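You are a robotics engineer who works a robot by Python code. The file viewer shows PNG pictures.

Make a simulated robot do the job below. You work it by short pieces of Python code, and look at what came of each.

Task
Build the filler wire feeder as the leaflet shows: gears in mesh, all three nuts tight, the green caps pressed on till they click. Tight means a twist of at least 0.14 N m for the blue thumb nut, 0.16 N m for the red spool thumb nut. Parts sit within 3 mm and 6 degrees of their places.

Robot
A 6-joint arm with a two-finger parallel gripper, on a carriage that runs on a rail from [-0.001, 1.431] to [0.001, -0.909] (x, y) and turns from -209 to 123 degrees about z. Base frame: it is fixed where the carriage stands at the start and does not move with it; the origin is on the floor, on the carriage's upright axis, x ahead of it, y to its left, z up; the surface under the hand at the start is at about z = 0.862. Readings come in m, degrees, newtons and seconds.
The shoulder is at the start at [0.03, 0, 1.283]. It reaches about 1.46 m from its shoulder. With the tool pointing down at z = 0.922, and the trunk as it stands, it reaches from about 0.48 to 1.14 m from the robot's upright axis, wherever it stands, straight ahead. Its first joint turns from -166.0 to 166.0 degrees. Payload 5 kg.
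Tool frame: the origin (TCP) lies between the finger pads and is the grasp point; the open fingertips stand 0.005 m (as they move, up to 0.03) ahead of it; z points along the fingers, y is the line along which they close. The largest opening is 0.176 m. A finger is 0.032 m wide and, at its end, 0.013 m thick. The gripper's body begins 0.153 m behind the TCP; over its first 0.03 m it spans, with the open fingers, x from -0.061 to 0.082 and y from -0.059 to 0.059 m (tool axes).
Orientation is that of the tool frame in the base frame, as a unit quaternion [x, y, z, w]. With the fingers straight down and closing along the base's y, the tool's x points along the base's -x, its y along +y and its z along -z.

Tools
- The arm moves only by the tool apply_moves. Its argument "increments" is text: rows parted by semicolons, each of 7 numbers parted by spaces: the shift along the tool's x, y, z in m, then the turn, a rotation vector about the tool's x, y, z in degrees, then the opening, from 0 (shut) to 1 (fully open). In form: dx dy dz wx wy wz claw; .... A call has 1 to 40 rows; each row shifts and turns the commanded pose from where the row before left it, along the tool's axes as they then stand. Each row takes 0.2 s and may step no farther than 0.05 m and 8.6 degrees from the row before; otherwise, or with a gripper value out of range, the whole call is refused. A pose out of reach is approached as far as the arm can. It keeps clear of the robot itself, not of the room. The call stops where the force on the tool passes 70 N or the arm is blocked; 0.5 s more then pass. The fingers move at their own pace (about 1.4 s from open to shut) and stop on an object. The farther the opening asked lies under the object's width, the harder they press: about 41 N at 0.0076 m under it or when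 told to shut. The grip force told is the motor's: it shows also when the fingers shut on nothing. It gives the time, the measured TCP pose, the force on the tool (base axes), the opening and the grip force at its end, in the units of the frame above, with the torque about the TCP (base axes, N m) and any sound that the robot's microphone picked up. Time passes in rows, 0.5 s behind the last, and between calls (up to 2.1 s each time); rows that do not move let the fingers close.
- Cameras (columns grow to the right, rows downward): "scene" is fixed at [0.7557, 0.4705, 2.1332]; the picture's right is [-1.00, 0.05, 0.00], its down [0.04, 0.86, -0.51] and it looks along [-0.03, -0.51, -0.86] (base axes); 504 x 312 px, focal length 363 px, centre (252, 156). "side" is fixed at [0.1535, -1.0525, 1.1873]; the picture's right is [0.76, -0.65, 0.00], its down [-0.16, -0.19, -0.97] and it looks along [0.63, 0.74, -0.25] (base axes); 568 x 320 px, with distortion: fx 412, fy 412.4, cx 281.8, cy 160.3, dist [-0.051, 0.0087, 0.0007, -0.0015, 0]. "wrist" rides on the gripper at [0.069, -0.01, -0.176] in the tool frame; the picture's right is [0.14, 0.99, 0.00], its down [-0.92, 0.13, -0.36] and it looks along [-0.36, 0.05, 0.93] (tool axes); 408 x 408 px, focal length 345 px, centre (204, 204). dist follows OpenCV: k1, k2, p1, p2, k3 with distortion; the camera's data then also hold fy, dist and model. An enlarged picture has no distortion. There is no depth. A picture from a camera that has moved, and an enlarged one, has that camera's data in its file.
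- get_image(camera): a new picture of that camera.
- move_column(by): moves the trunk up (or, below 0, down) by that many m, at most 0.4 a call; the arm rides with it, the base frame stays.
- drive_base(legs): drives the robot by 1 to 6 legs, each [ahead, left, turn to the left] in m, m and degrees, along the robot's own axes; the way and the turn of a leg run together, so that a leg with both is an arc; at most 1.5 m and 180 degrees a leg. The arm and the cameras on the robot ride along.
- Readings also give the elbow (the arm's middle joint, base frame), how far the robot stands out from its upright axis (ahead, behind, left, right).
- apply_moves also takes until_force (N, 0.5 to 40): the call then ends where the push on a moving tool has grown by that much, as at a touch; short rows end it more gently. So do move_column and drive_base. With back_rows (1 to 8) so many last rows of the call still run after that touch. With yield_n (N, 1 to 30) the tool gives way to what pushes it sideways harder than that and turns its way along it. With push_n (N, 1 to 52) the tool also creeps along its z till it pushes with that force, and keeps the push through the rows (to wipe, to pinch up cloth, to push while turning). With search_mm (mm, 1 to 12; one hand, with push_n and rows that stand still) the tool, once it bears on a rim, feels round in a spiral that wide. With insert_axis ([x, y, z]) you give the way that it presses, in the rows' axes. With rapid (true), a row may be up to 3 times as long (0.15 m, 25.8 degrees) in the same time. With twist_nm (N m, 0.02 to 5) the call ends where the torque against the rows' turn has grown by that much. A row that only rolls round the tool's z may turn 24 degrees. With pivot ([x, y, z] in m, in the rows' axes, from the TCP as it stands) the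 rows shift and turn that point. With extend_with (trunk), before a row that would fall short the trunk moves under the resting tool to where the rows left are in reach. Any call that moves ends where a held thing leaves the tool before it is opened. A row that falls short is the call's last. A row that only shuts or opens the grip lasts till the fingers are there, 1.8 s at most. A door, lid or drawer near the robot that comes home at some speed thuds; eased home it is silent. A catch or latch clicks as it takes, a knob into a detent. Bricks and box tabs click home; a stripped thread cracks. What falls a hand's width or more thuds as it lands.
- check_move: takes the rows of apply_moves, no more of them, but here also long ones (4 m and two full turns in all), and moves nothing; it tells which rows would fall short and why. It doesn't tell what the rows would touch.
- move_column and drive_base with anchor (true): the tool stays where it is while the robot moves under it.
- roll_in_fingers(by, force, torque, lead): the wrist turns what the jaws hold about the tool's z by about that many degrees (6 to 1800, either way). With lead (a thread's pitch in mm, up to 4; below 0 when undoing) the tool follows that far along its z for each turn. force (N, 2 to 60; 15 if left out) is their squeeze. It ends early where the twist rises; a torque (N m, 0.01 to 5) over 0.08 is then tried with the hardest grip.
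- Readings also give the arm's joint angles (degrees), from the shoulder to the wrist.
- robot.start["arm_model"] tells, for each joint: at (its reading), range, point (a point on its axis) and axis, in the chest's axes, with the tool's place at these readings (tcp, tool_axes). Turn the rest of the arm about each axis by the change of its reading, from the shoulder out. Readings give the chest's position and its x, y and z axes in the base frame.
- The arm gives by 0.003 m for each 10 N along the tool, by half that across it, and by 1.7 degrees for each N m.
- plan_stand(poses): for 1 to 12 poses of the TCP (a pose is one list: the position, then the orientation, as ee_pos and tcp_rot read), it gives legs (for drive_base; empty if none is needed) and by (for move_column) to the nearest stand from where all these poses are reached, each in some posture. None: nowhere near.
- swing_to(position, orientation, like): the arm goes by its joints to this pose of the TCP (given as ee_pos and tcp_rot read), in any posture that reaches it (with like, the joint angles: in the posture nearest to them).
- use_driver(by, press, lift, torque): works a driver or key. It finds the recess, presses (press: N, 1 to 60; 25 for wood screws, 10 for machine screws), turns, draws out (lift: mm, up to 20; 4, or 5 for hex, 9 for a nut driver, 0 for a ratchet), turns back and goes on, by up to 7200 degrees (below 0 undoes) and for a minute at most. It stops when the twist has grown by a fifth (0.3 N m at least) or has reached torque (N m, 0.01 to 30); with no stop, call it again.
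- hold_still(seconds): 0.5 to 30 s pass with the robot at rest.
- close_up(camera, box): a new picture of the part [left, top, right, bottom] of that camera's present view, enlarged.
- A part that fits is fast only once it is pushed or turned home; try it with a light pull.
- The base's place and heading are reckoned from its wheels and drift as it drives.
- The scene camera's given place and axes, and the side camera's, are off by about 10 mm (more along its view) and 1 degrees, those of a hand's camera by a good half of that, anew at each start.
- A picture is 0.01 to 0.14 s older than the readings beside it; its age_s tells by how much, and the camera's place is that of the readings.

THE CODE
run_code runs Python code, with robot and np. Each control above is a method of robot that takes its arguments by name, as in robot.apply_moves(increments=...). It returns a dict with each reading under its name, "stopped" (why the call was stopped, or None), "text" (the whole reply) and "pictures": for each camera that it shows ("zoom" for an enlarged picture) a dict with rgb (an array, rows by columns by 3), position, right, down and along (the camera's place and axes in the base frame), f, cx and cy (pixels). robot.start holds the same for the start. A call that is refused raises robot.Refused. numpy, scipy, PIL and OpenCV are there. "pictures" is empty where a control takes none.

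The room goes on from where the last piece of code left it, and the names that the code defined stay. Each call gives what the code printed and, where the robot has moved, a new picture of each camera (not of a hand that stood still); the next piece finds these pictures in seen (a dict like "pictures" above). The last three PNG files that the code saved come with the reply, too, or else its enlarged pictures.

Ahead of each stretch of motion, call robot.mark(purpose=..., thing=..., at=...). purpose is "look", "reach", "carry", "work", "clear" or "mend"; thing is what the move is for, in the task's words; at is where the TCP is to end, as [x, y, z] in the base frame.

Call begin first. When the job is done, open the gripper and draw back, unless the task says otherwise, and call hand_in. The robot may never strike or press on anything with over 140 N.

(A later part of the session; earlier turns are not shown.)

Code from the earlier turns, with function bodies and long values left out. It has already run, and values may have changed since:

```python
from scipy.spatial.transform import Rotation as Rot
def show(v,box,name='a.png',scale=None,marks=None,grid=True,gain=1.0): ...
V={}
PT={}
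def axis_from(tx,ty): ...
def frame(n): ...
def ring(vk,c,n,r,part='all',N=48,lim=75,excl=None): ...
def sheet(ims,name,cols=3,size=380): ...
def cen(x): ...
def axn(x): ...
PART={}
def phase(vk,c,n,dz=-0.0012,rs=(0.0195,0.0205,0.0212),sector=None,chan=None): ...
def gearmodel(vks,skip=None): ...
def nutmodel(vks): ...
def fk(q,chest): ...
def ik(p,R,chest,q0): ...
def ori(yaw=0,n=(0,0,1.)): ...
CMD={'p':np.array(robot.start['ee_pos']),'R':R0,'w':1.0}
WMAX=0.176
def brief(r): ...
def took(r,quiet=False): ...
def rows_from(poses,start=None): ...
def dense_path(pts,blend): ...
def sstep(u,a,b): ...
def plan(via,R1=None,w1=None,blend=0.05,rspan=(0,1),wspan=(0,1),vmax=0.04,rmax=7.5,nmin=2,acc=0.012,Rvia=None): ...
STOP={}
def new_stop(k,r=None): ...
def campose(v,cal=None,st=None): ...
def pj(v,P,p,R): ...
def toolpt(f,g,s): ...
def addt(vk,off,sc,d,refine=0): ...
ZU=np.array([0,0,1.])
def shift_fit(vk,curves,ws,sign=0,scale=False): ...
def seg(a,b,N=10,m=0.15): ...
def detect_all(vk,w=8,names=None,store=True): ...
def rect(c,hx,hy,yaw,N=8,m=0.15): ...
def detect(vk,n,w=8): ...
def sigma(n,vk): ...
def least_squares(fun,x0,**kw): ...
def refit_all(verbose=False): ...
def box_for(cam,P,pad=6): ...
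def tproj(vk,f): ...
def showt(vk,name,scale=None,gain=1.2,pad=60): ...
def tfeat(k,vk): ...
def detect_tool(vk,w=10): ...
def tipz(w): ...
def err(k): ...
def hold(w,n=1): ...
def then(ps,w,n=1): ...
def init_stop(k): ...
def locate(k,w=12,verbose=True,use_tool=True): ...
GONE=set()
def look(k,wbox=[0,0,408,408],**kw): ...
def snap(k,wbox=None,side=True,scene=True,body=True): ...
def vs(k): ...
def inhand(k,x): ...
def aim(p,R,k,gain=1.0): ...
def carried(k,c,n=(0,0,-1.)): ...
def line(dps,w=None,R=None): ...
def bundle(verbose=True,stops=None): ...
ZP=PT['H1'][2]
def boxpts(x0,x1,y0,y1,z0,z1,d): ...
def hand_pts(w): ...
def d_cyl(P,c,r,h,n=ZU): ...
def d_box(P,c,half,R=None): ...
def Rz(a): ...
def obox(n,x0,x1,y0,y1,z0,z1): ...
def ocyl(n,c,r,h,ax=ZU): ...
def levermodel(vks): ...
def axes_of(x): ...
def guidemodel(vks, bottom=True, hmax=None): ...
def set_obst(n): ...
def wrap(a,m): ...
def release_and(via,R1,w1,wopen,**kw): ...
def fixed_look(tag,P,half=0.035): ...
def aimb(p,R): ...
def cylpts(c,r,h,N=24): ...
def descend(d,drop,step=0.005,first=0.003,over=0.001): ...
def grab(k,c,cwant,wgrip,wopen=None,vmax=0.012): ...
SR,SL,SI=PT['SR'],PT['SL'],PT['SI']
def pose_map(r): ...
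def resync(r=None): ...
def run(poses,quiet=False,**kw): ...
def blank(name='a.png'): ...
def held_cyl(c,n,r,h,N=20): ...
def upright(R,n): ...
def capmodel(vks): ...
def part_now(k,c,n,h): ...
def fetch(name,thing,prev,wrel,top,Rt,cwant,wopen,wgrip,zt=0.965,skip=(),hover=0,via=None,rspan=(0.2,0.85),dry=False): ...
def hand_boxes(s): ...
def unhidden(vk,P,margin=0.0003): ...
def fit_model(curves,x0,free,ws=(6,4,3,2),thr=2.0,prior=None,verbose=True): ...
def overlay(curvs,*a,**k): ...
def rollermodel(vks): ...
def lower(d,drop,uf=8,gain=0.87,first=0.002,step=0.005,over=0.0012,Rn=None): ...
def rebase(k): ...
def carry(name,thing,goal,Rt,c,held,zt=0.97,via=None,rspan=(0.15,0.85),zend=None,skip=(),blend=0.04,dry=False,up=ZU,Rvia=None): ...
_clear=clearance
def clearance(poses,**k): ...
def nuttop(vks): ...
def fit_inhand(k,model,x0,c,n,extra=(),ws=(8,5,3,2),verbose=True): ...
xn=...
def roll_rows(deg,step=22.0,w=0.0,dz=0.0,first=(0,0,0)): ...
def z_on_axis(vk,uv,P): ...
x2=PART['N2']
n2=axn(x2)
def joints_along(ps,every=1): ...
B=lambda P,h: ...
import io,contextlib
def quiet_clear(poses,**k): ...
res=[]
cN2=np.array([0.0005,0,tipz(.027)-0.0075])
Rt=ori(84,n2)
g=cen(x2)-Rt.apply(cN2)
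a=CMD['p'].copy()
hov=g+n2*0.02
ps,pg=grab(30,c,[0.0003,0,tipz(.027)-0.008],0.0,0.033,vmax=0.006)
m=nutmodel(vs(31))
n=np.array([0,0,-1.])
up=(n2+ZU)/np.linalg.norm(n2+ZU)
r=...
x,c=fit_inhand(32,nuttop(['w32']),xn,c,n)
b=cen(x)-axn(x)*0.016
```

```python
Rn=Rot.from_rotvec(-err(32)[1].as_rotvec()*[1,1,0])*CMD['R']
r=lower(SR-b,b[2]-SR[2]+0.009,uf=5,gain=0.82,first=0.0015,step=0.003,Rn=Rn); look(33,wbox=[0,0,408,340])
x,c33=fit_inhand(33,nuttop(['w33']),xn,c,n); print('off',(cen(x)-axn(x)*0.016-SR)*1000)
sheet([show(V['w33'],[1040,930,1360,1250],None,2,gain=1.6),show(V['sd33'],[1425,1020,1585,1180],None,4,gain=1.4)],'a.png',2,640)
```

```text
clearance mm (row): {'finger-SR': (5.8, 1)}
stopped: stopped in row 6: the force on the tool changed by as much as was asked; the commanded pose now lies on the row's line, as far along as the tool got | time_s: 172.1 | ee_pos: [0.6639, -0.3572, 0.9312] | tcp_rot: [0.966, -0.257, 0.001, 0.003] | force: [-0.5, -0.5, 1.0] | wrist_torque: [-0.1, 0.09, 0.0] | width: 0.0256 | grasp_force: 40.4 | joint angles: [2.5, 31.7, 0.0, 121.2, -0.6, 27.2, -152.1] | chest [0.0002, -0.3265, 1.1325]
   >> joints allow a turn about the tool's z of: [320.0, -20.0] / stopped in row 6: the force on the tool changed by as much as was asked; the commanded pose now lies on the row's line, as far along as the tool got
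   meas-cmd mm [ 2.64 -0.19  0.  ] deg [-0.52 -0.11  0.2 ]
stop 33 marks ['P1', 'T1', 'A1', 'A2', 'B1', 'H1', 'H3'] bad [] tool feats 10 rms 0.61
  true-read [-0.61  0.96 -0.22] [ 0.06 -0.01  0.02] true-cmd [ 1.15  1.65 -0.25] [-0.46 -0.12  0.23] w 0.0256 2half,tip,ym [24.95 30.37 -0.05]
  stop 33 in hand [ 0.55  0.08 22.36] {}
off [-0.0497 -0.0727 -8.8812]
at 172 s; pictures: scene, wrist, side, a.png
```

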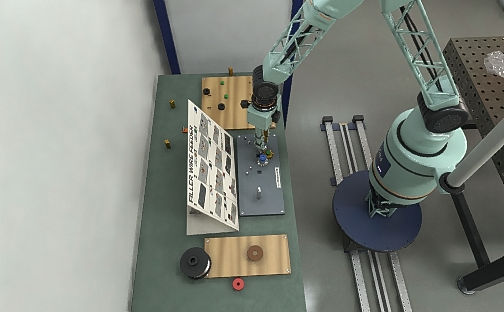

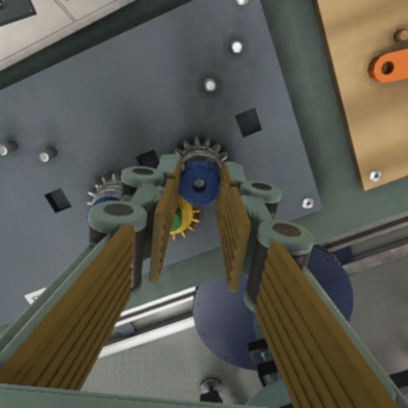

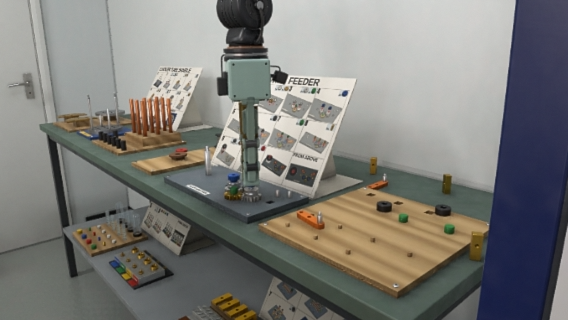

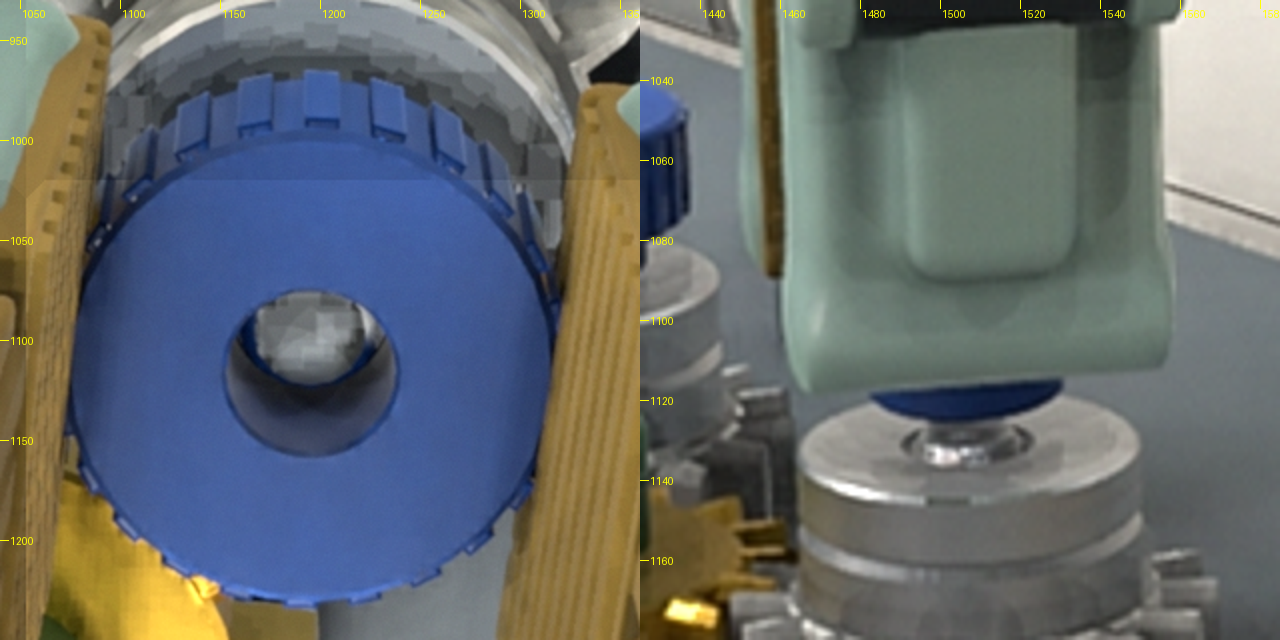

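```python
robot.mark(purpose='work',thing='second blue thumb nut',at=[float(SR[0]),float(SR[1]),float(ZP+0.041+0.0224)])
d=STOP[33]['R'].apply([0.0004,0.0001,0]); d[2]=0
ps=line([d])+roll_rows(300,first=d); clearance(ps,skip=('SR',))
r=run(ps,push_n=5,twist_nm=0.1); look(34,wbox=[0,0,408,340])
x,c34=fit_inhand(34,nuttop(['w34']),xn,c,n); print('off',(cen(x)-axn(x)*0.016-SR)*1000,'tool off',(STOP[34]['p']-SR)*1000)
sheet([show(V['w34'],[1040,930,1360,1250],None,2,gain=1.6),show(V['sd34'],[1425,1020,1585,1180],None,4,gain=1.4)],'a.png',2,640)
```

```text
clearance mm (row): {}
stopped: None | time_s: 177.8 | ee_pos: [0.663, -0.3571, 0.9299] | tcp_rot: [0.966, 0.259, 0.001, 0.003] | force: [1.6, -1.9, 4.7] | wrist_torque: [-0.05, -0.08, 0.0] | width: 0.0254 | grasp_force: 40.8 | joint angles: [2.5, 31.8, 0.0, 121.3, -0.6, 26.7, 148.1] | chest [0.0001, -0.3262, 1.1326]
   >> joints allow a turn about the tool's z of: [20.0, -320.0]
   meas-cmd mm [0. 0. 0.] deg [0. 0. 0.]
stop 34 marks ['P1', 'P2', 'SL', 'A1', 'H2', 'H3', 'L1a', 'L1b'] bad [] tool feats 14 rms 0.73
  true-read [ 0.45  0.24 -0.24] [ 0.1   0.2  -0.02] true-cmd [-0.43  1.11 -0.27] [ 0.1   0.2  -0.02] w 0.0254 2half,tip,ym [24.8  30.46  0.12]
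  stop 34 in hand [ 0.32  0.04 22.36] {}
off [ -0.0519  -0.1592 -10.2028] tool off [-0.3501 -0.152  28.1586]
at 178 s; pictures: scene, wrist, side, a.png
```

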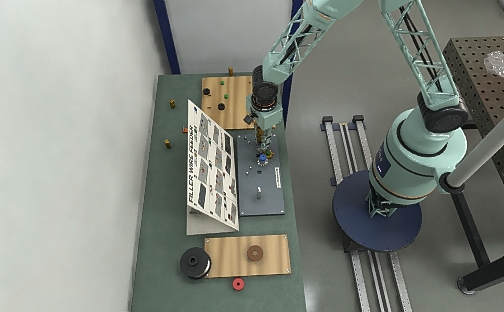

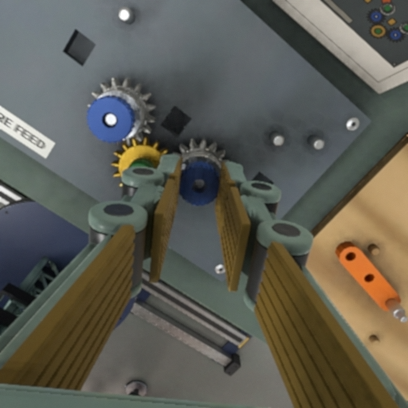

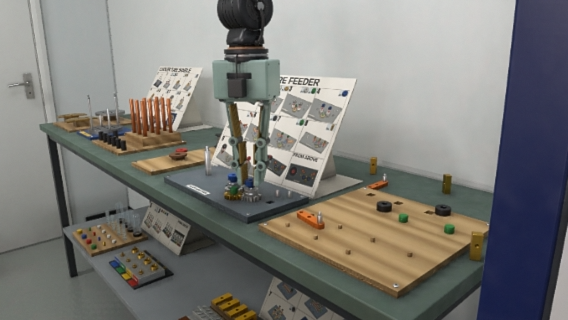

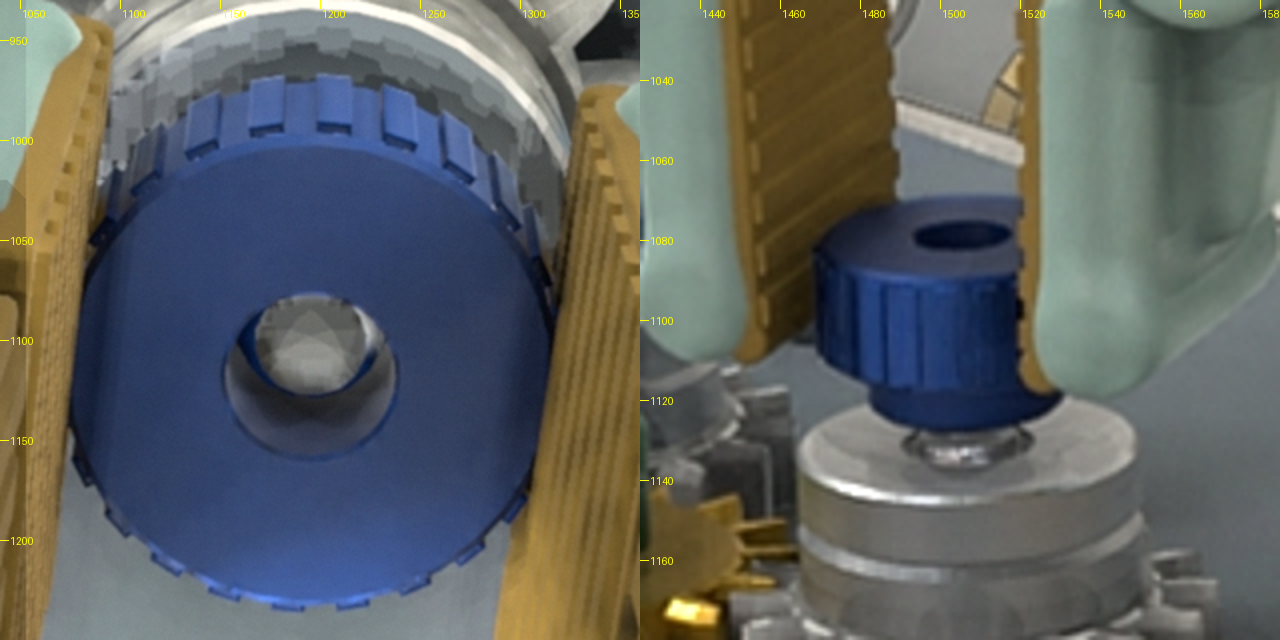

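```python
r=took(robot.roll_in_fingers(by=1300,force=15,torque=0.2,lead=1.25)); resync(); CMD['w']=r['width']/WMAX
look(35,wbox=[0,0,408,340])
im2=overlay([ring('sd35',B(SR,0.025),ZU,0.0085,'near',N=60),ring('sd35',B(SR,0.041),ZU,0.0044,N=60),ring('sd35',B(SR,0.024),ZU,0.015,'near',N=60)],None,pad=16,size=640,gain=1.6)
sheet([show(V['w35'],[1040,930,1360,1250],None,2,gain=1.6)]+im2,'a.png',2,640)
```

```text
stopped: the twist at the wrist rose to the torque asked for | time_s: 236.8 | ee_pos: [0.6633, -0.3566, 0.9272] | tcp_rot: [-0.329, 0.944, -0.001, -0.003] | force: [-0.1, 0.0, 0.2] | wrist_torque: [-0.01, -0.02, -0.01] | width: 0.038 | grasp_force: 0.1 | joint angles: [2.6, 32.1, 0.0, 121.1, -0.4, 27.0, -40.6] | chest [0.0002, -0.3265, 1.1325]
   >> mean force: [-0.1, 0.0, 0.23] / fingers rolled: 751.0 / strokes: 7
stop 35 marks ['P1', 'P2', 'A2', 'B1', 'B2', 'H1', 'H2'] bad [] tool feats 14 rms 0.45
  true-read [ 0.23 -0.35 -0.2 ] [ 0.05 -0.07  0.  ] true-cmd [-0.65  0.52 -0.22] [ 0.05 -0.07  0.  ] w 0.038 2half,tip,ym [38.72 31.07  0.12]
at 237 s; pictures: scene, wrist, side, a.png
```

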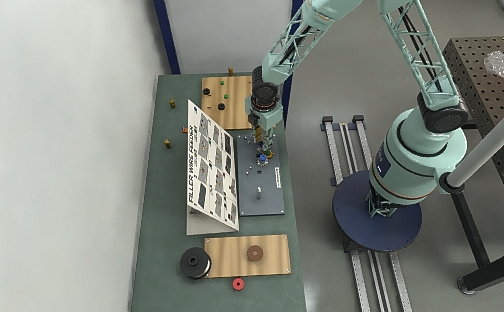

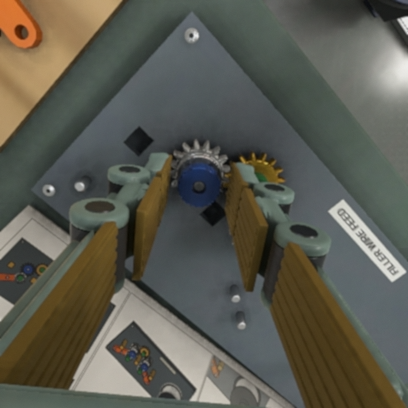

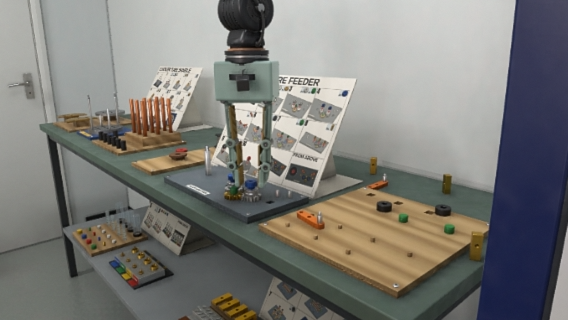

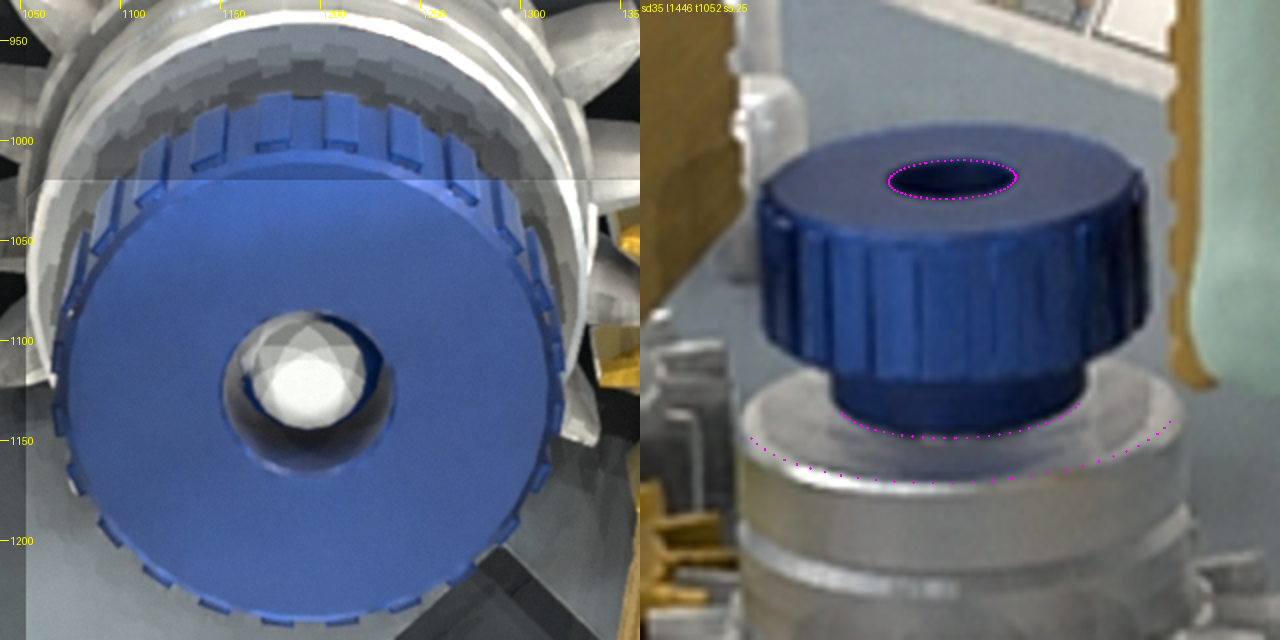

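```python
ocyl('N2',[SR[0],SR[1],ZP+.041],.0135,.016); rebase(35); BIAS={'p':np.array([0.0005,0,0.0005]),'r':np.zeros(3)}
def reach(thing,top,Rt,cwant,wopen,hover,zt=0.97,via=None,rspan=(0.2,0.85),skip=(),blend=0.035,dry=False):
    a=CMD['p'].copy(); g=np.asarray(top)-Rt.apply(cwant); p1,R1=aimb(g+[0,0,hover],Rt)
    v=via(a,p1) if via else [[a[0],a[1],zt],[p1[0],p1[1],zt],p1]
    ps=plan(v,R1,wopen/WMAX,blend=blend,rspan=rspan,wspan=(0.3,0.8),acc=0.007)
    print('rows',len(ps)); clearance(ps,skip=skip); joints_along(ps); _clear([(g,Rt,wopen/WMAX)],start=False)
    if dry: return
    robot.mark(purpose='reach',thing=thing,at=[float(v) for v in g]); return run(ps)
xl=PART['L1']; yawL=np.degrees(xl['yaw'])+180; cL=np.array([-0.008,0,tipz(.018)-0.008])
r=reach('orange arm',cen(xl),ori(yawL),cL,0.028,0.022); look(36)
x=dict(xl); m=levermodel(['w36','sd0','sc0']); x=fit_model(m,x,['x','y','z','yaw'],ws=(8,5,3,2)); c,n=inhand(36,x)
overlay(m(x),'a.png',pad=40,size=460,gain=1.3)
```

```text
rows 12
  clearance mm (row): {'finger-N2': (5.5, 1), 'finger-C3': (10.6, 1), 'finger-R1': (10.9, 1), 'finger-L1p': (11.7, 11)}
  joints end [ 17.9  35.2 116.2  -0.   28.6 -97.9   0. ] min|q5| 27.0 max step [2.9 1.8 1.  0.1 2.3 9.9] max err 0.0 q7 range [-98. -41.]
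  clearance mm (row): {'finger-tray': (1.3, 1), 'finger-g6': (3.6, 1), 'finger-L1': (4.9, 1), 'finger-L1p': (11.5, 1)}
stopped: None | time_s: 239.8 | ee_pos: [0.673, -0.5335, 0.9129] | tcp_rot: [-0.644, 0.765, -0.001, -0.001] | force: [-0.2, 0.0, 0.5] | wrist_torque: [0.01, -0.03, -0.04] | width: 0.028 | grasp_force: 0.1 | joint angles: [17.7, 35.2, 0.0, 116.3, -0.1, 28.5, -97.7] | chest [0.0002, -0.3265, 1.1325]
   >> joints allow a turn about the tool's z of: [270.0, -70.0]
   meas-cmd mm [ 0.22 -0.65  0.37] deg [-0.16  0.01  0.08]
stop 36 marks ['A1', 'A2', 'H1'] bad [] tool feats 10 rms 0.34
  true-read [ 0.49 -0.42  0.04] [ 0.11 -0.04 -0.08] true-cmd [-0.16 -0.2   0.38] [-0.05 -0.03  0.01] w 0.028 2half,tip,ym [28.63 30.57  0.12]
{'x': 675.6, 'y': -525.74, 'z': 869.46, 'yaw': -99.82, 'd': 28.03, 'l': 34.04, 'hw': 9.05, 'rh': 4.32, 'hp': 22.01, 'rp': 2.3, 'tx': 0.0, 'ty': 0.0} mad px 0.19
  in hand: centre mm [-8.45 -0.64 43.48] axis off deg [ 0.04 -0.04]
at 240 s; pictures: scene, wrist, side, a.png
```

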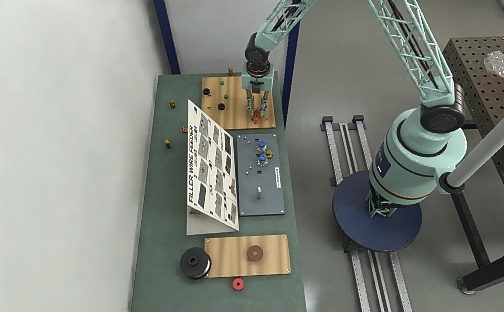

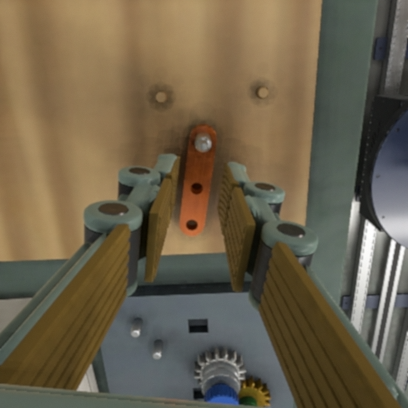

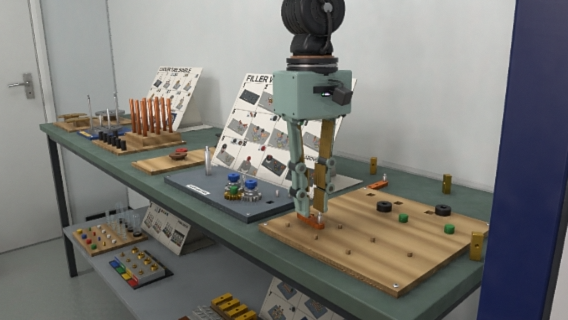

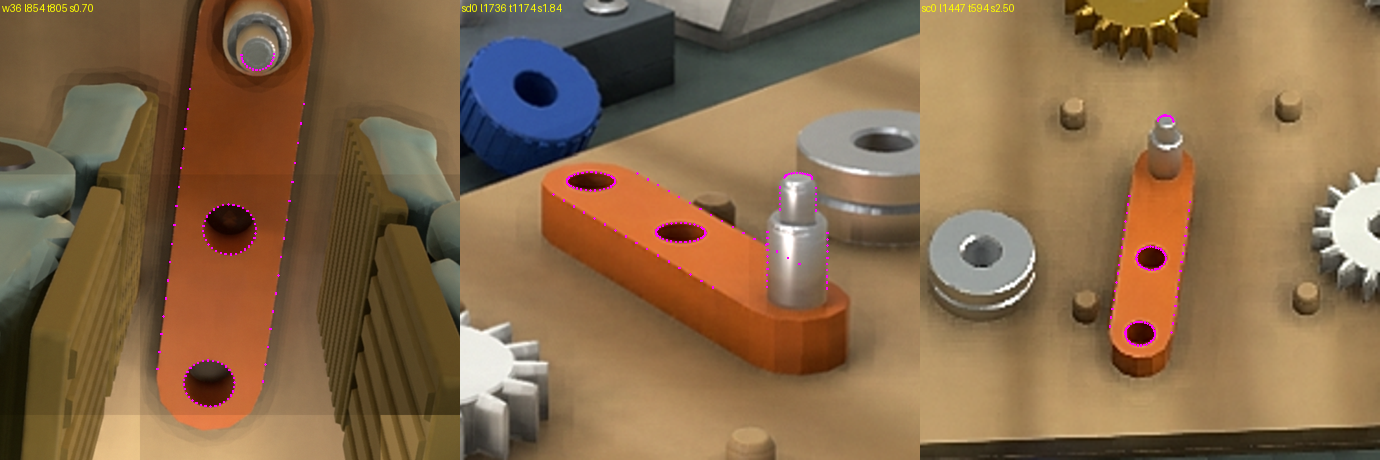

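```python
cL=np.array([-0.008,0,0.0298-0.008])
ps,pg=grab(36,c,cL,0.0,0.026); clearance(ps)
r=run(then(pg,0.0,1)); assert 0.016<r['width']<0.020
look(37,wbox=[0,0,408,340],scene=False)
m=levermodel(vs(37)); x=fit_model(m,x,['x','y','z','yaw'],ws=(8,5,3,2)); c,n=inhand(37,x)
def lever_in_hand(k,x):
    s=STOP[k]; u,w,a=axes_of(x); return s['R'].inv().apply(cen(x)-s['p']),s['R'].inv().apply(u),s['R'].inv().apply(a)
def lever_pts(c,u,a):
    w=np.cross(a,u); ang=np.linspace(-np.pi/2,np.pi/2,9); O=[(0.034+.009*np.cos(t),.009*np.sin(t)) for t in ang]+[(-0.028-.009*np.cos(t),.009*np.sin(t)) for t in ang]+[(s,t*.009) for s in np.linspace(-.028,.034,12) for t in(1,-1)]
    return np.array([c+u*p+w*q-a*z for p,q in O for z in(0,.005,.01)])
def tool_for(u,a,U):
    """tool orientation that lays the held axes u, a on U and upright"""
    return Rot.from_matrix(np.array([U,np.cross(ZU,U),ZU]).T@np.array([u,np.cross(a,u),a]))
def pair(p1,p2):
    U=PT[p1]-PT[p2]; U[2]=0; U/=np.linalg.norm(U); return (PT[p1]+PT[p2])/2+U*0.014,U
c,u,a_=lever_in_hand(37,x); print(u,a_)
TB,UB=pair('B1','B2'); Rt=tool_for(u,a_,UB)
GONE|={'L1a','L1b'}; rebase(37); BIAS={'p':np.array([0.0,0.0007,0.0]),'r':np.zeros(3)}
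r=carry('L1','orange arm',TB+[0,0,0.0045+0.010],Rt,c,lever_pts(c,u,a_),zt=0.975,zend=ZP+0.032); look(38)
def lever_now(k,x,c,u,a):
    x=dict(x); x.update(carried(k,c,a)); U=STOP[k]['R'].apply(u); u0,w0=frame(axn(x)); x['yaw']=np.arctan2(U@w0,U@u0); return x
x=lever_now(38,x,c,u,a_); m=levermodel(vs(38)); x=fit_model(m,x,['x','y','z','yaw','tx','ty'],ws=(6,4,3,2)); inhand(38,x); print('off',(cen(x)-TB)*1000,'yaw off',np.degrees(x['yaw']-np.arctan2(UB[1],UB[0])))
overlay(m(x),'a.png',pad=40,size=460,gain=1.3)
```

```text
clearance mm (row): {'finger-tray': (1.2, 4), 'finger-g6': (3.3, 4), 'finger-L1': (3.9, 4), 'finger-L1p': (10.8, 4)}
stopped: None | time_s: 241.6 | ee_pos: [0.6731, -0.5335, 0.8916] | tcp_rot: [-0.644, 0.765, 0.0, -0.001] | force: [0.4, -0.2, -0.3] | wrist_torque: [-0.01, 0.01, 0.0] | width: 0.0178 | grasp_force: 41.0 | joint angles: [17.7, 37.0, 0.0, 116.4, -0.2, 26.7, -97.6] | chest [0.0002, -0.3265, 1.1325]
   >> mean force: [0.05, -0.07, 0.18] / joints allow a turn about the tool's z of: [270.0, -70.0]
   meas-cmd mm [-0.4  -0.97  0.74] deg [-0.07  0.09  0.08]
stop 37 marks [] bad [] tool feats 8 rms 0.23
  true-read [ 1.17 -0.67  0.17] [ 0.02  0.06 -0.05] true-cmd [-0.1  -0.77  0.89] [-0.06  0.14  0.03] w 0.0178 2half,tip,ym [17.83 29.66  0.16]
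{'x': 675.56, 'y': -526.19, 'z': 869.6, 'yaw': -99.91, 'd': 28.03, 'l': 34.04, 'hw': 9.05, 'rh': 4.32, 'hp': 22.01, 'rp': 2.3, 'tx': 0.0, 'ty': 0.0} mad px 0.31
  in hand: centre mm [-8.12  0.05 22.16] axis off deg [0.08 0.13]
[1.     0.0007 0.0014] [ 0.0014  0.0023 -1.    ]
rows 16
  clearance mm (row): {'held-tray': (0.5, 1), 'finger-tray': (3.0, 1), 'finger-g6': (4.1, 1), 'held-g6': (4.9, 1), 'held-B2': (6.4, 16), 'held-B1': (6.7, 16), 'finger-B1': (8.6, 16), 'held-R2': (8.7, 16), 'held-W1': (9.8, 16), 'held-N1': (10.7, 14), 'finger-R2': (11.9, 16)}
  joints end [ -4.8  35.4 115.1   0.   29.6 -53.4   0. ] min|q5| 26.7 max step [3.2 2.2 0.7 0.  2.8 7.1] max err 0.0 q7 range [-98. -53.]
stopped: None | time_s: 245.1 | ee_pos: [0.7109, -0.2675, 0.9147] | tcp_rot: [-0.485, 0.875, 0.001, 0.002] | force: [0.3, -1.0, -0.4] | wrist_torque: [0.03, 0.01, 0.0] | width: 0.0178 | grasp_force: 40.2 | joint angles: [-5.0, 35.5, 0.0, 115.2, 0.1, 29.2, -53.1] | chest [0.0001, -0.3265, 1.1325]
   >> joints allow a turn about the tool's z of: [220.0, -120.0]
   meas-cmd mm [ 1.19  0.99 -0.62] deg [ 0.21 -0.3  -0.18]
stop 38 marks ['P4', 'SL'] bad [] tool feats 6 rms 0.44
  true-read [ 0.15 -0.35 -0.14] [-0.23  0.11  0.06] true-cmd [ 0.47  1.51 -0.79] [-0.02 -0.19 -0.12] w 0.0178 2half,tip,ym [17.73 29.68  0.13]
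{'x': 715.26, 'y': -260.96, 'z': 892.54, 'yaw': -122.11, 'd': 28.03, 'l': 34.04, 'hw': 9.05, 'rh': 4.32, 'hp': 22.01, 'rp': 2.3, 'tx': 0.02, 'ty': -0.09} mad px 0.28
  in hand: centre mm [-8.07  0.09 22.01] axis off deg [ 0.06 -0.1 ]
off [ 0.5006  0.7813 13.8701] yaw off -0.2462750118671465
at 245 s; pictures: scene, wrist, side, a.png
```

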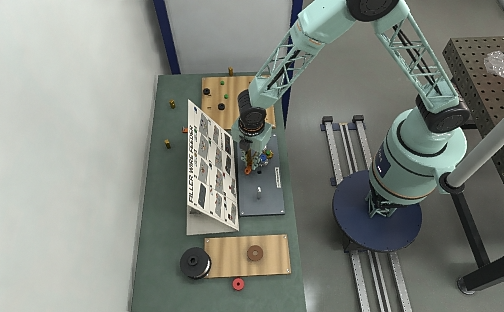

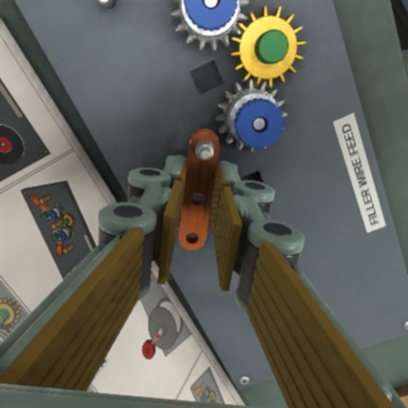

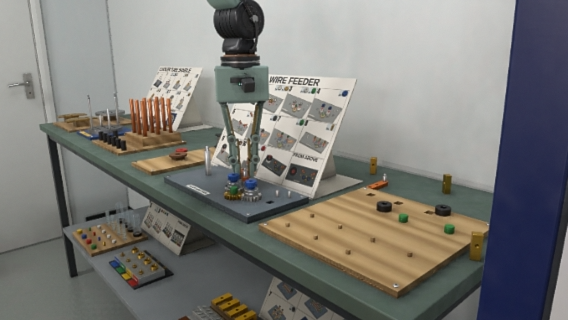

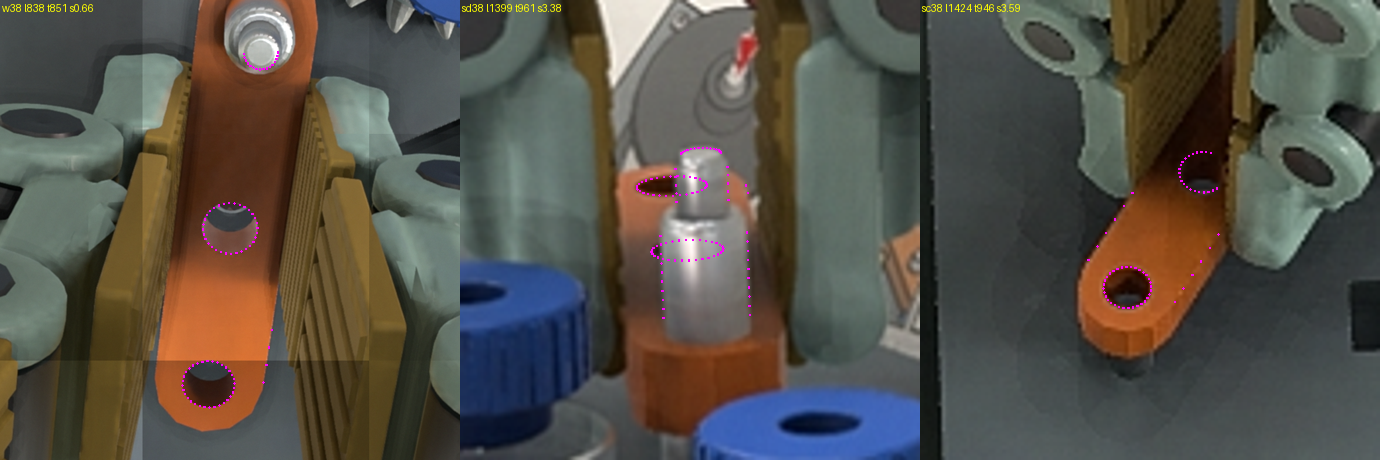

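```python
Rn=Rot.from_euler('z',0.2,degrees=True)*CMD['R']
r=lower(TB-cen(x),cen(x)[2]-0.010-ZP,gain=0.8,first=0.0015,step=0.004,Rn=Rn); look(39,wbox=[0,0,408,340])
x=lever_now(39,x,c,u,a_); m=levermodel(vs(39)); x=fit_model(m,x,['x','y','z','yaw','tx','ty'],ws=(4,3,2)); inhand(39,x); print('off',(cen(x)-[TB[0],TB[1],ZP])*1000,'yaw off',np.degrees(x['yaw']-np.arctan2(UB[1],UB[0])))
overlay(m(x),'a.png',pad=60,size=460,gain=1.3)
```

```text
clearance mm (row): {'finger-plate': (2.0, 1), 'finger-W1': (3.9, 1), 'finger-B1': (4.9, 1)}
stopped: None | time_s: 246.6 | ee_pos: [0.7094, -0.269, 0.8969] | tcp_rot: [-0.485, 0.875, 0.001, 0.001] | force: [1.2, 0.7, 4.0] | wrist_torque: [-0.03, 0.13, -0.03] | width: 0.0178 | grasp_force: 40.4 | joint angles: [-4.9, 36.9, 0.0, 115.7, 0.0, 27.4, -53.1] | chest [0.0, -0.3265, 1.1326]
   >> joints allow a turn about the tool's z of: [220.0, -120.0]
   meas-cmd mm [0.09 0.12 1.82] deg [ 0.16 -0.2  -0.38]
stop 39 marks ['SL', 'B1', 'B2'] bad [] tool feats 6 rms 0.34
  true-read [ 0.9  -0.21 -0.94] [-0.01  0.03 -0.01] true-cmd [0.11 0.78 0.85] [ 0.14 -0.18 -0.39] w 0.0178 2half,tip,ym [17.68 29.86  0.2 ]
{'x': 714.58, 'y': -262.35, 'z': 873.82, 'yaw': -121.96, 'd': 28.03, 'l': 34.04, 'hw': 9.05, 'rh': 4.32, 'hp': 22.01, 'rp': 2.3, 'tx': -0.51, 'ty': 0.24} mad px 0.4
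  in hand: centre mm [-8.04 -0.02 22.16] axis off deg [-0.06  0.62]
off [-0.1755 -0.6107 10.3192] yaw off -0.09547499250955407
at 247 s; pictures: scene, wrist, side, a.png
```

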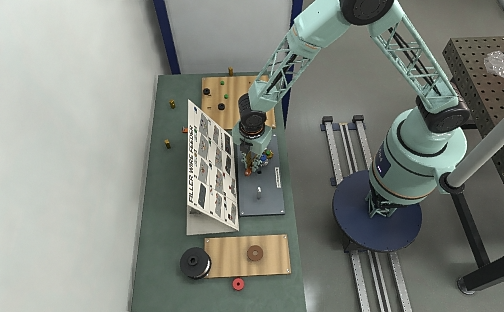

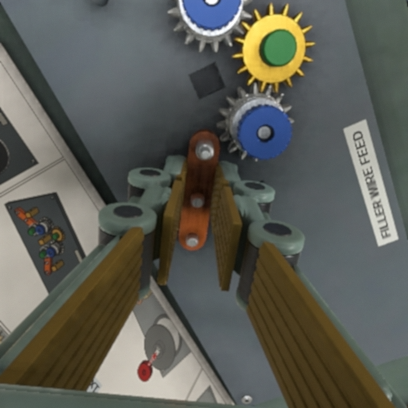

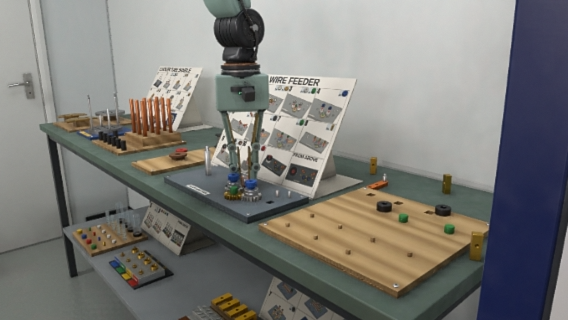

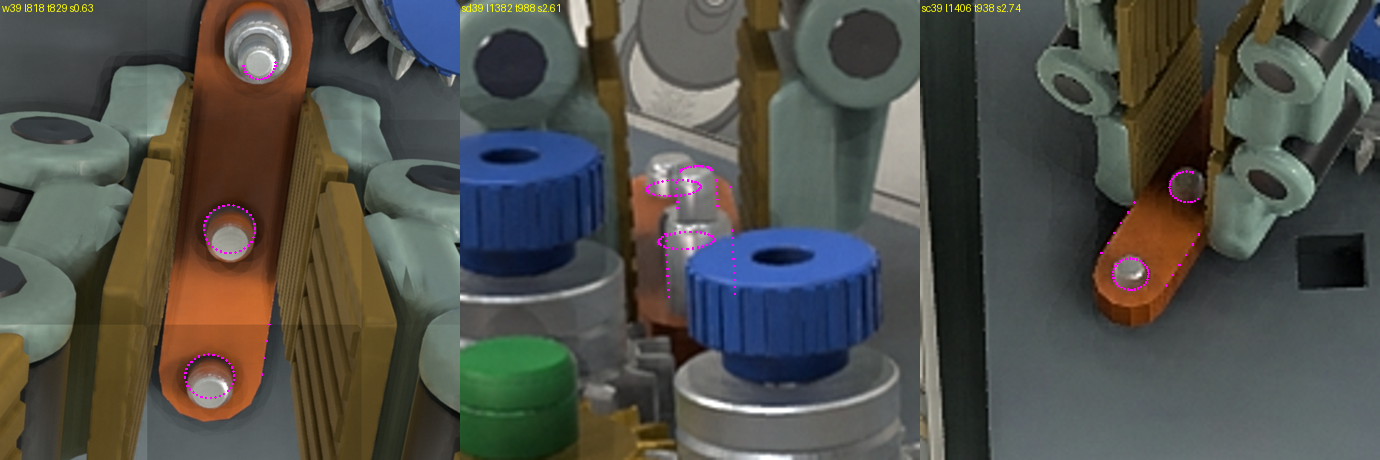

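```python
PLACED={}
x['z']=ZP+0.01; x['tx']=x['ty']=0; PART['L1']=x; set_obst('L1')
xl=PART['L2']; nl=axis_from(np.radians(6.5),0); Rt=ori(np.degrees(xl['yaw']),nl)
tipc=cen(xl)+axes_of(xl)[0]*0.0065+[0,0,-0.0065]; g=tipc-Rt.apply([0,0,0.0298]); cL2=Rt.inv().apply(cen(xl)-g); print(cL2)
rebase(39); BIAS={'p':np.array([0.0005,0,0.0005]),'r':np.zeros(3)}
def fetch(name,thing,prev,wrel,top,Rt,cwant,wopen,wgrip,zt=0.975,skip=(),hover=0,via=None,rspan=(0.2,0.85),dry=False,blend=0.035,Rvia=None):
    a=CMD['p'].copy(); g=np.asarray(top)-Rt.apply(cwant); p1,R1=aimb(g+(hover if np.ndim(hover) else np.array([0,0,hover])),Rt)
    v=via(a,p1) if via else [[a[0],a[1],zt],[p1[0],p1[1],zt],p1]
    ps0,ps=release_and(v,R1,wopen,wrel,blend=blend,rspan=rspan,wspan=(0.25,0.75),acc=0.007,Rvia=Rvia)
    print('rows',len(ps)); clearance(ps0+ps,skip=skip); joints_along(ps)
    _clear([(g,Rt,wopen/WMAX)],start=False)
    if dry: return
    robot.mark(purpose='clear',thing=prev,at=[float(a[0]),float(a[1]),float(zt)]); run(ps0,quiet=True)
    robot.mark(purpose='reach',thing=thing,at=[float(v) for v in g])
    return run(ps if np.any(hover) else then(then(ps,wopen/WMAX),wgrip/WMAX))
viaL=lambda a,p:[[a[0],a[1],0.978],[0.73,-0.54,0.975],[p[0],-0.54,0.955],p]
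fetch('L2','second orange arm','orange arm',0.025,cen(xl),Rt,cL2,0.028,0,skip=('L1',),hover=np.array([0.002,-0.002,0.024]),via=viaL,blend=[0.035,0.1,0.05],dry=True)
```

```text
[0.0072 0.     0.0241]
rows 20
  clearance mm (row): {'finger-plate': (2.3, 1), 'finger-W1': (4.2, 1), 'finger-L2p': (6.3, 20), 'finger-B1': (6.3, 1), 'finger-L1p': (9.1, 1), 'finger-N1': (11.4, 1), 'finger-R2': (11.4, 1), 'body-leaflet': (12.8, 20)}
  joints end [  8.7  57.   65.3  -1.1  64.1 -10.    0. ] min|q5| 27.4 max step [3.1 3.6 7.5 0.5 4.5 6.4] max err 0.0 q7 range [-58. -10.]
  clearance mm (row): {'finger-table': (1.2, 1), 'finger-L2': (4.7, 1), 'finger-L2p': (10.4, 1), 'body-leaflet': (14.8, 1)}
at 247 s; pictures: none, as the robot has not moved
```

```python
r=fetch('L2','second orange arm','orange arm',0.025,cen(xl),Rt,cL2,0.028,0,skip=('L1',),hover=np.array([0.002,-0.002,0.024]),via=viaL,blend=[0.035,0.1,0.05]); look(40)
x=dict(xl,l=0.034,hp=0.022,rp=0.0023,rh=0.0043,hw=0.00905); m=levermodel(['w40','sd0','w0']); x=fit_model(m,x,['x','y','z','yaw'],ws=(10,6,3,2)); c,n=inhand(40,x)
overlay(m(x),'a.png',pad=40,size=460,gain=1.3)
show(V['sc40'],[1020,380,1300,800],'b.png')
```

```text
rows 20
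  clearance mm (row): {'finger-plate': (2.3, 1), 'finger-W1': (4.2, 1), 'finger-L2p': (6.3, 20), 'finger-B1': (6.3, 1), 'finger-L1p': (9.1, 1), 'finger-N1': (11.4, 1), 'finger-R2': (11.4, 1), 'body-leaflet': (12.8, 20)}
  joints end [  8.7  57.   65.3  -1.1  64.1 -10.    0. ] min|q5| 27.4 max step [3.1 3.6 7.5 0.5 4.5 6.4] max err 0.0 q7 range [-58. -10.]
  clearance mm (row): {'finger-table': (1.2, 1), 'finger-L2': (4.7, 1), 'finger-L2p': (10.4, 1), 'body-leaflet': (14.8, 1)}
stopped: None | time_s: 252.2 | ee_pos: [0.9721, -0.4741, 0.9027] | tcp_rot: [-0.018, 0.998, 0.001, -0.058] | force: [0.3, 0.5, -0.5] | wrist_torque: [-0.04, -0.01, 0.02] | width: 0.0274 | grasp_force: 0.1 | joint angles: [8.5, 57.3, 0.0, 65.0, -1.2, 64.3, -10.0] | chest [0.0001, -0.3265, 1.1325]
   >> joints allow a turn about the tool's z of: [180.0, -160.0]
   meas-cmd mm [ 1.19  1.26 -1.46] deg [0.02 0.15 0.23]
stop 40 marks ['T2', 'X3'] bad [] tool feats 12 rms 0.42
  true-read [ 1.5  -0.54 -0.54] [-0.13  0.07  0.04] true-cmd [ 1.82  1.59 -2.03] [-0.11  0.23  0.27] w 0.0274 2half,tip,ym [27.65 30.52 -0.01]
{'x': 960.26, 'y': -474.45, 'z': 857.62, 'yaw': 1.84, 'd': 28.0, 'l': 34.0, 'hw': 9.05, 'rh': 4.3, 'hp': 22.0, 'rp': 2.3, 'tx': 0.0, 'ty': 0.0} mad px 0.16
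  in hand: centre mm [ 8.02  0.6  45.79] axis off deg [6.71 0.11]
at 252 s; pictures: scene, wrist, side, a.png, b.png
```

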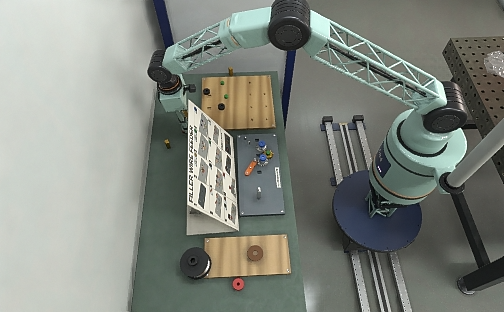

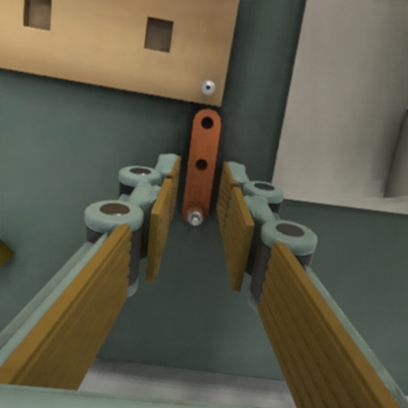

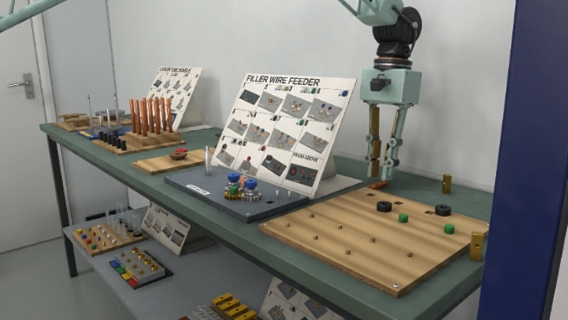

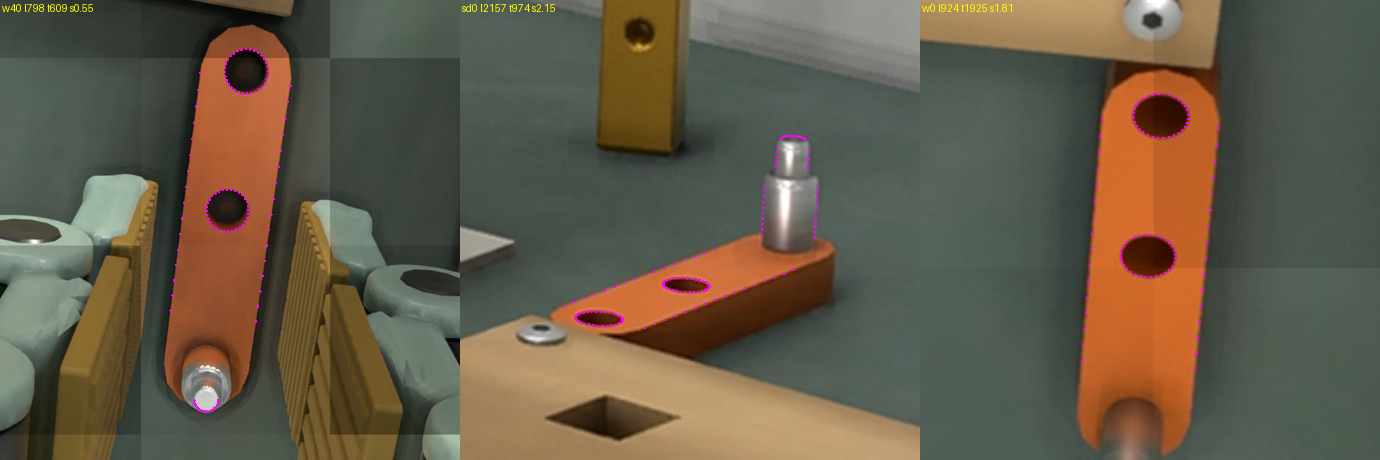

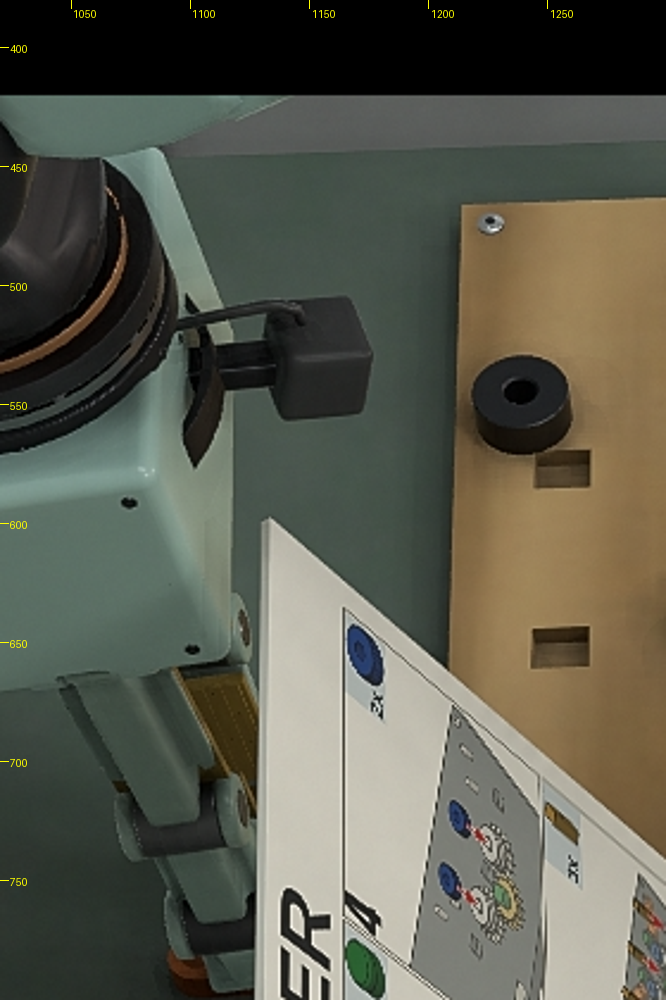

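```python
rebase(40)
ps,pg=grab(40,c,cL2+[0,0,-0.0002],0.0,0.026); clearance(ps)
r=run(then(pg,0.0,1)); assert 0.016<r['width']<0.020
look(41,wbox=[0,0,408,340])
m=levermodel(['w41','sd41']); x=fit_model(m,x,['x','y','z','yaw'],ws=(8,5,3,2)); inhand(41,x); c,u,a_=lever_in_hand(41,x); print(u,a_)
TA,UA=pair('A1','A2'); Rt=tool_for(u,a_,UA)
GONE|={'L2a','L2b'}; rebase(41); BIAS={'p':np.array([-0.0003,0.0007,0.0]),'r':np.zeros(3)}
viaA=lambda a,p:[a+[0.005,-0.004,0.035],[a[0]-0.01,-0.56,0.97],[0.76,-0.53,0.975],[p[0],p[1],0.975],p]
carry('L2','second orange arm',TA+[0,0,0.0045+0.010],Rt,c,lever_pts(c,u,a_),via=viaA,blend=[0.02,0.05,0.08,0.035],rspan=(0.25,0.88),zend=ZP+0.034,dry=True)
_clear([(np.array([TA[0],TA[1],ZP+0.01])-Rt.apply(c),Rt,0.025/WMAX)],start=False)
overlay(m(x),'a.png',pad=40,size=460,gain=1.3)
```

```text
clearance mm (row): {'finger-table': (1.1, 4), 'finger-L2': (3.7, 4), 'finger-L2p': (9.7, 4), 'body-leaflet': (15.2, 4)}
stopped: None | time_s: 254.1 | ee_pos: [0.9685, -0.4738, 0.8817] | tcp_rot: [-0.018, 0.998, 0.001, -0.055] | force: [-0.4, 0.1, -0.2] | wrist_torque: [-0.01, 0.01, 0.02] | width: 0.018 | grasp_force: 40.1 | joint angles: [8.5, 57.8, 0.0, 66.5, -1.0, 61.9, -10.1] | chest [0.0002, -0.3265, 1.1325]
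   >> mean force: [-0.09, -0.2, -0.46] / joints allow a turn about the tool's z of: [180.0, -160.0]
   meas-cmd mm [-0.82 -0.52  1.24] deg [ 0.14 -0.42 -0.04]
stop 41 marks ['T2', 'X3'] bad [] tool feats 12 rms 0.41
  true-read [ 1.55 -0.19 -0.11] [-0.    0.09  0.  ] true-cmd [-0.15  0.16  1.11] [ 0.13 -0.33 -0.04] w 0.018 2half,tip,ym [17.41 29.79  0.04]
{'x': 960.33, 'y': -474.18, 'z': 857.9, 'yaw': 1.96, 'd': 28.0, 'l': 34.0, 'hw': 9.05, 'rh': 4.3, 'hp': 22.0, 'rp': 2.3, 'tx': 0.0, 'ty': 0.0} mad px 0.21
  in hand: centre mm [ 7.03  0.07 24.63] axis off deg [6.38 0.23]
[-0.9938 -0.0018 -0.1113] [ 0.1113  0.004  -0.9938]
rows 27
  clearance mm (row): {'held-table': (0.8, 1), 'finger-table': (3.2, 1), 'held-tray': (4.9, 1), 'held-A1': (6.9, 27), 'held-A2': (6.9, 27), 'held-T2': (8.8, 2), 'held-R1': (9.0, 27), 'held-W2': (9.9, 27), 'finger-A1': (10.6, 27), 'held-N2': (11.0, 25), 'body-leaflet': (12.7, 5)}
  joints end [   1.7   34.3  118.   -13.    24.8 -112.1    0. ] min|q5| 24.8 max step [2.  3.1 6.  1.  3.1 6.7] max err 0.0 q7 range [-115.  -10.]
  clearance mm (row): {'finger-plate': (1.9, 1), 'finger-W2': (6.0, 1), 'finger-A1': (8.9, 1), 'finger-N2': (9.5, 1), 'finger-R1': (11.3, 1)}
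at 254 s; pictures: scene, wrist, side, a.png
```

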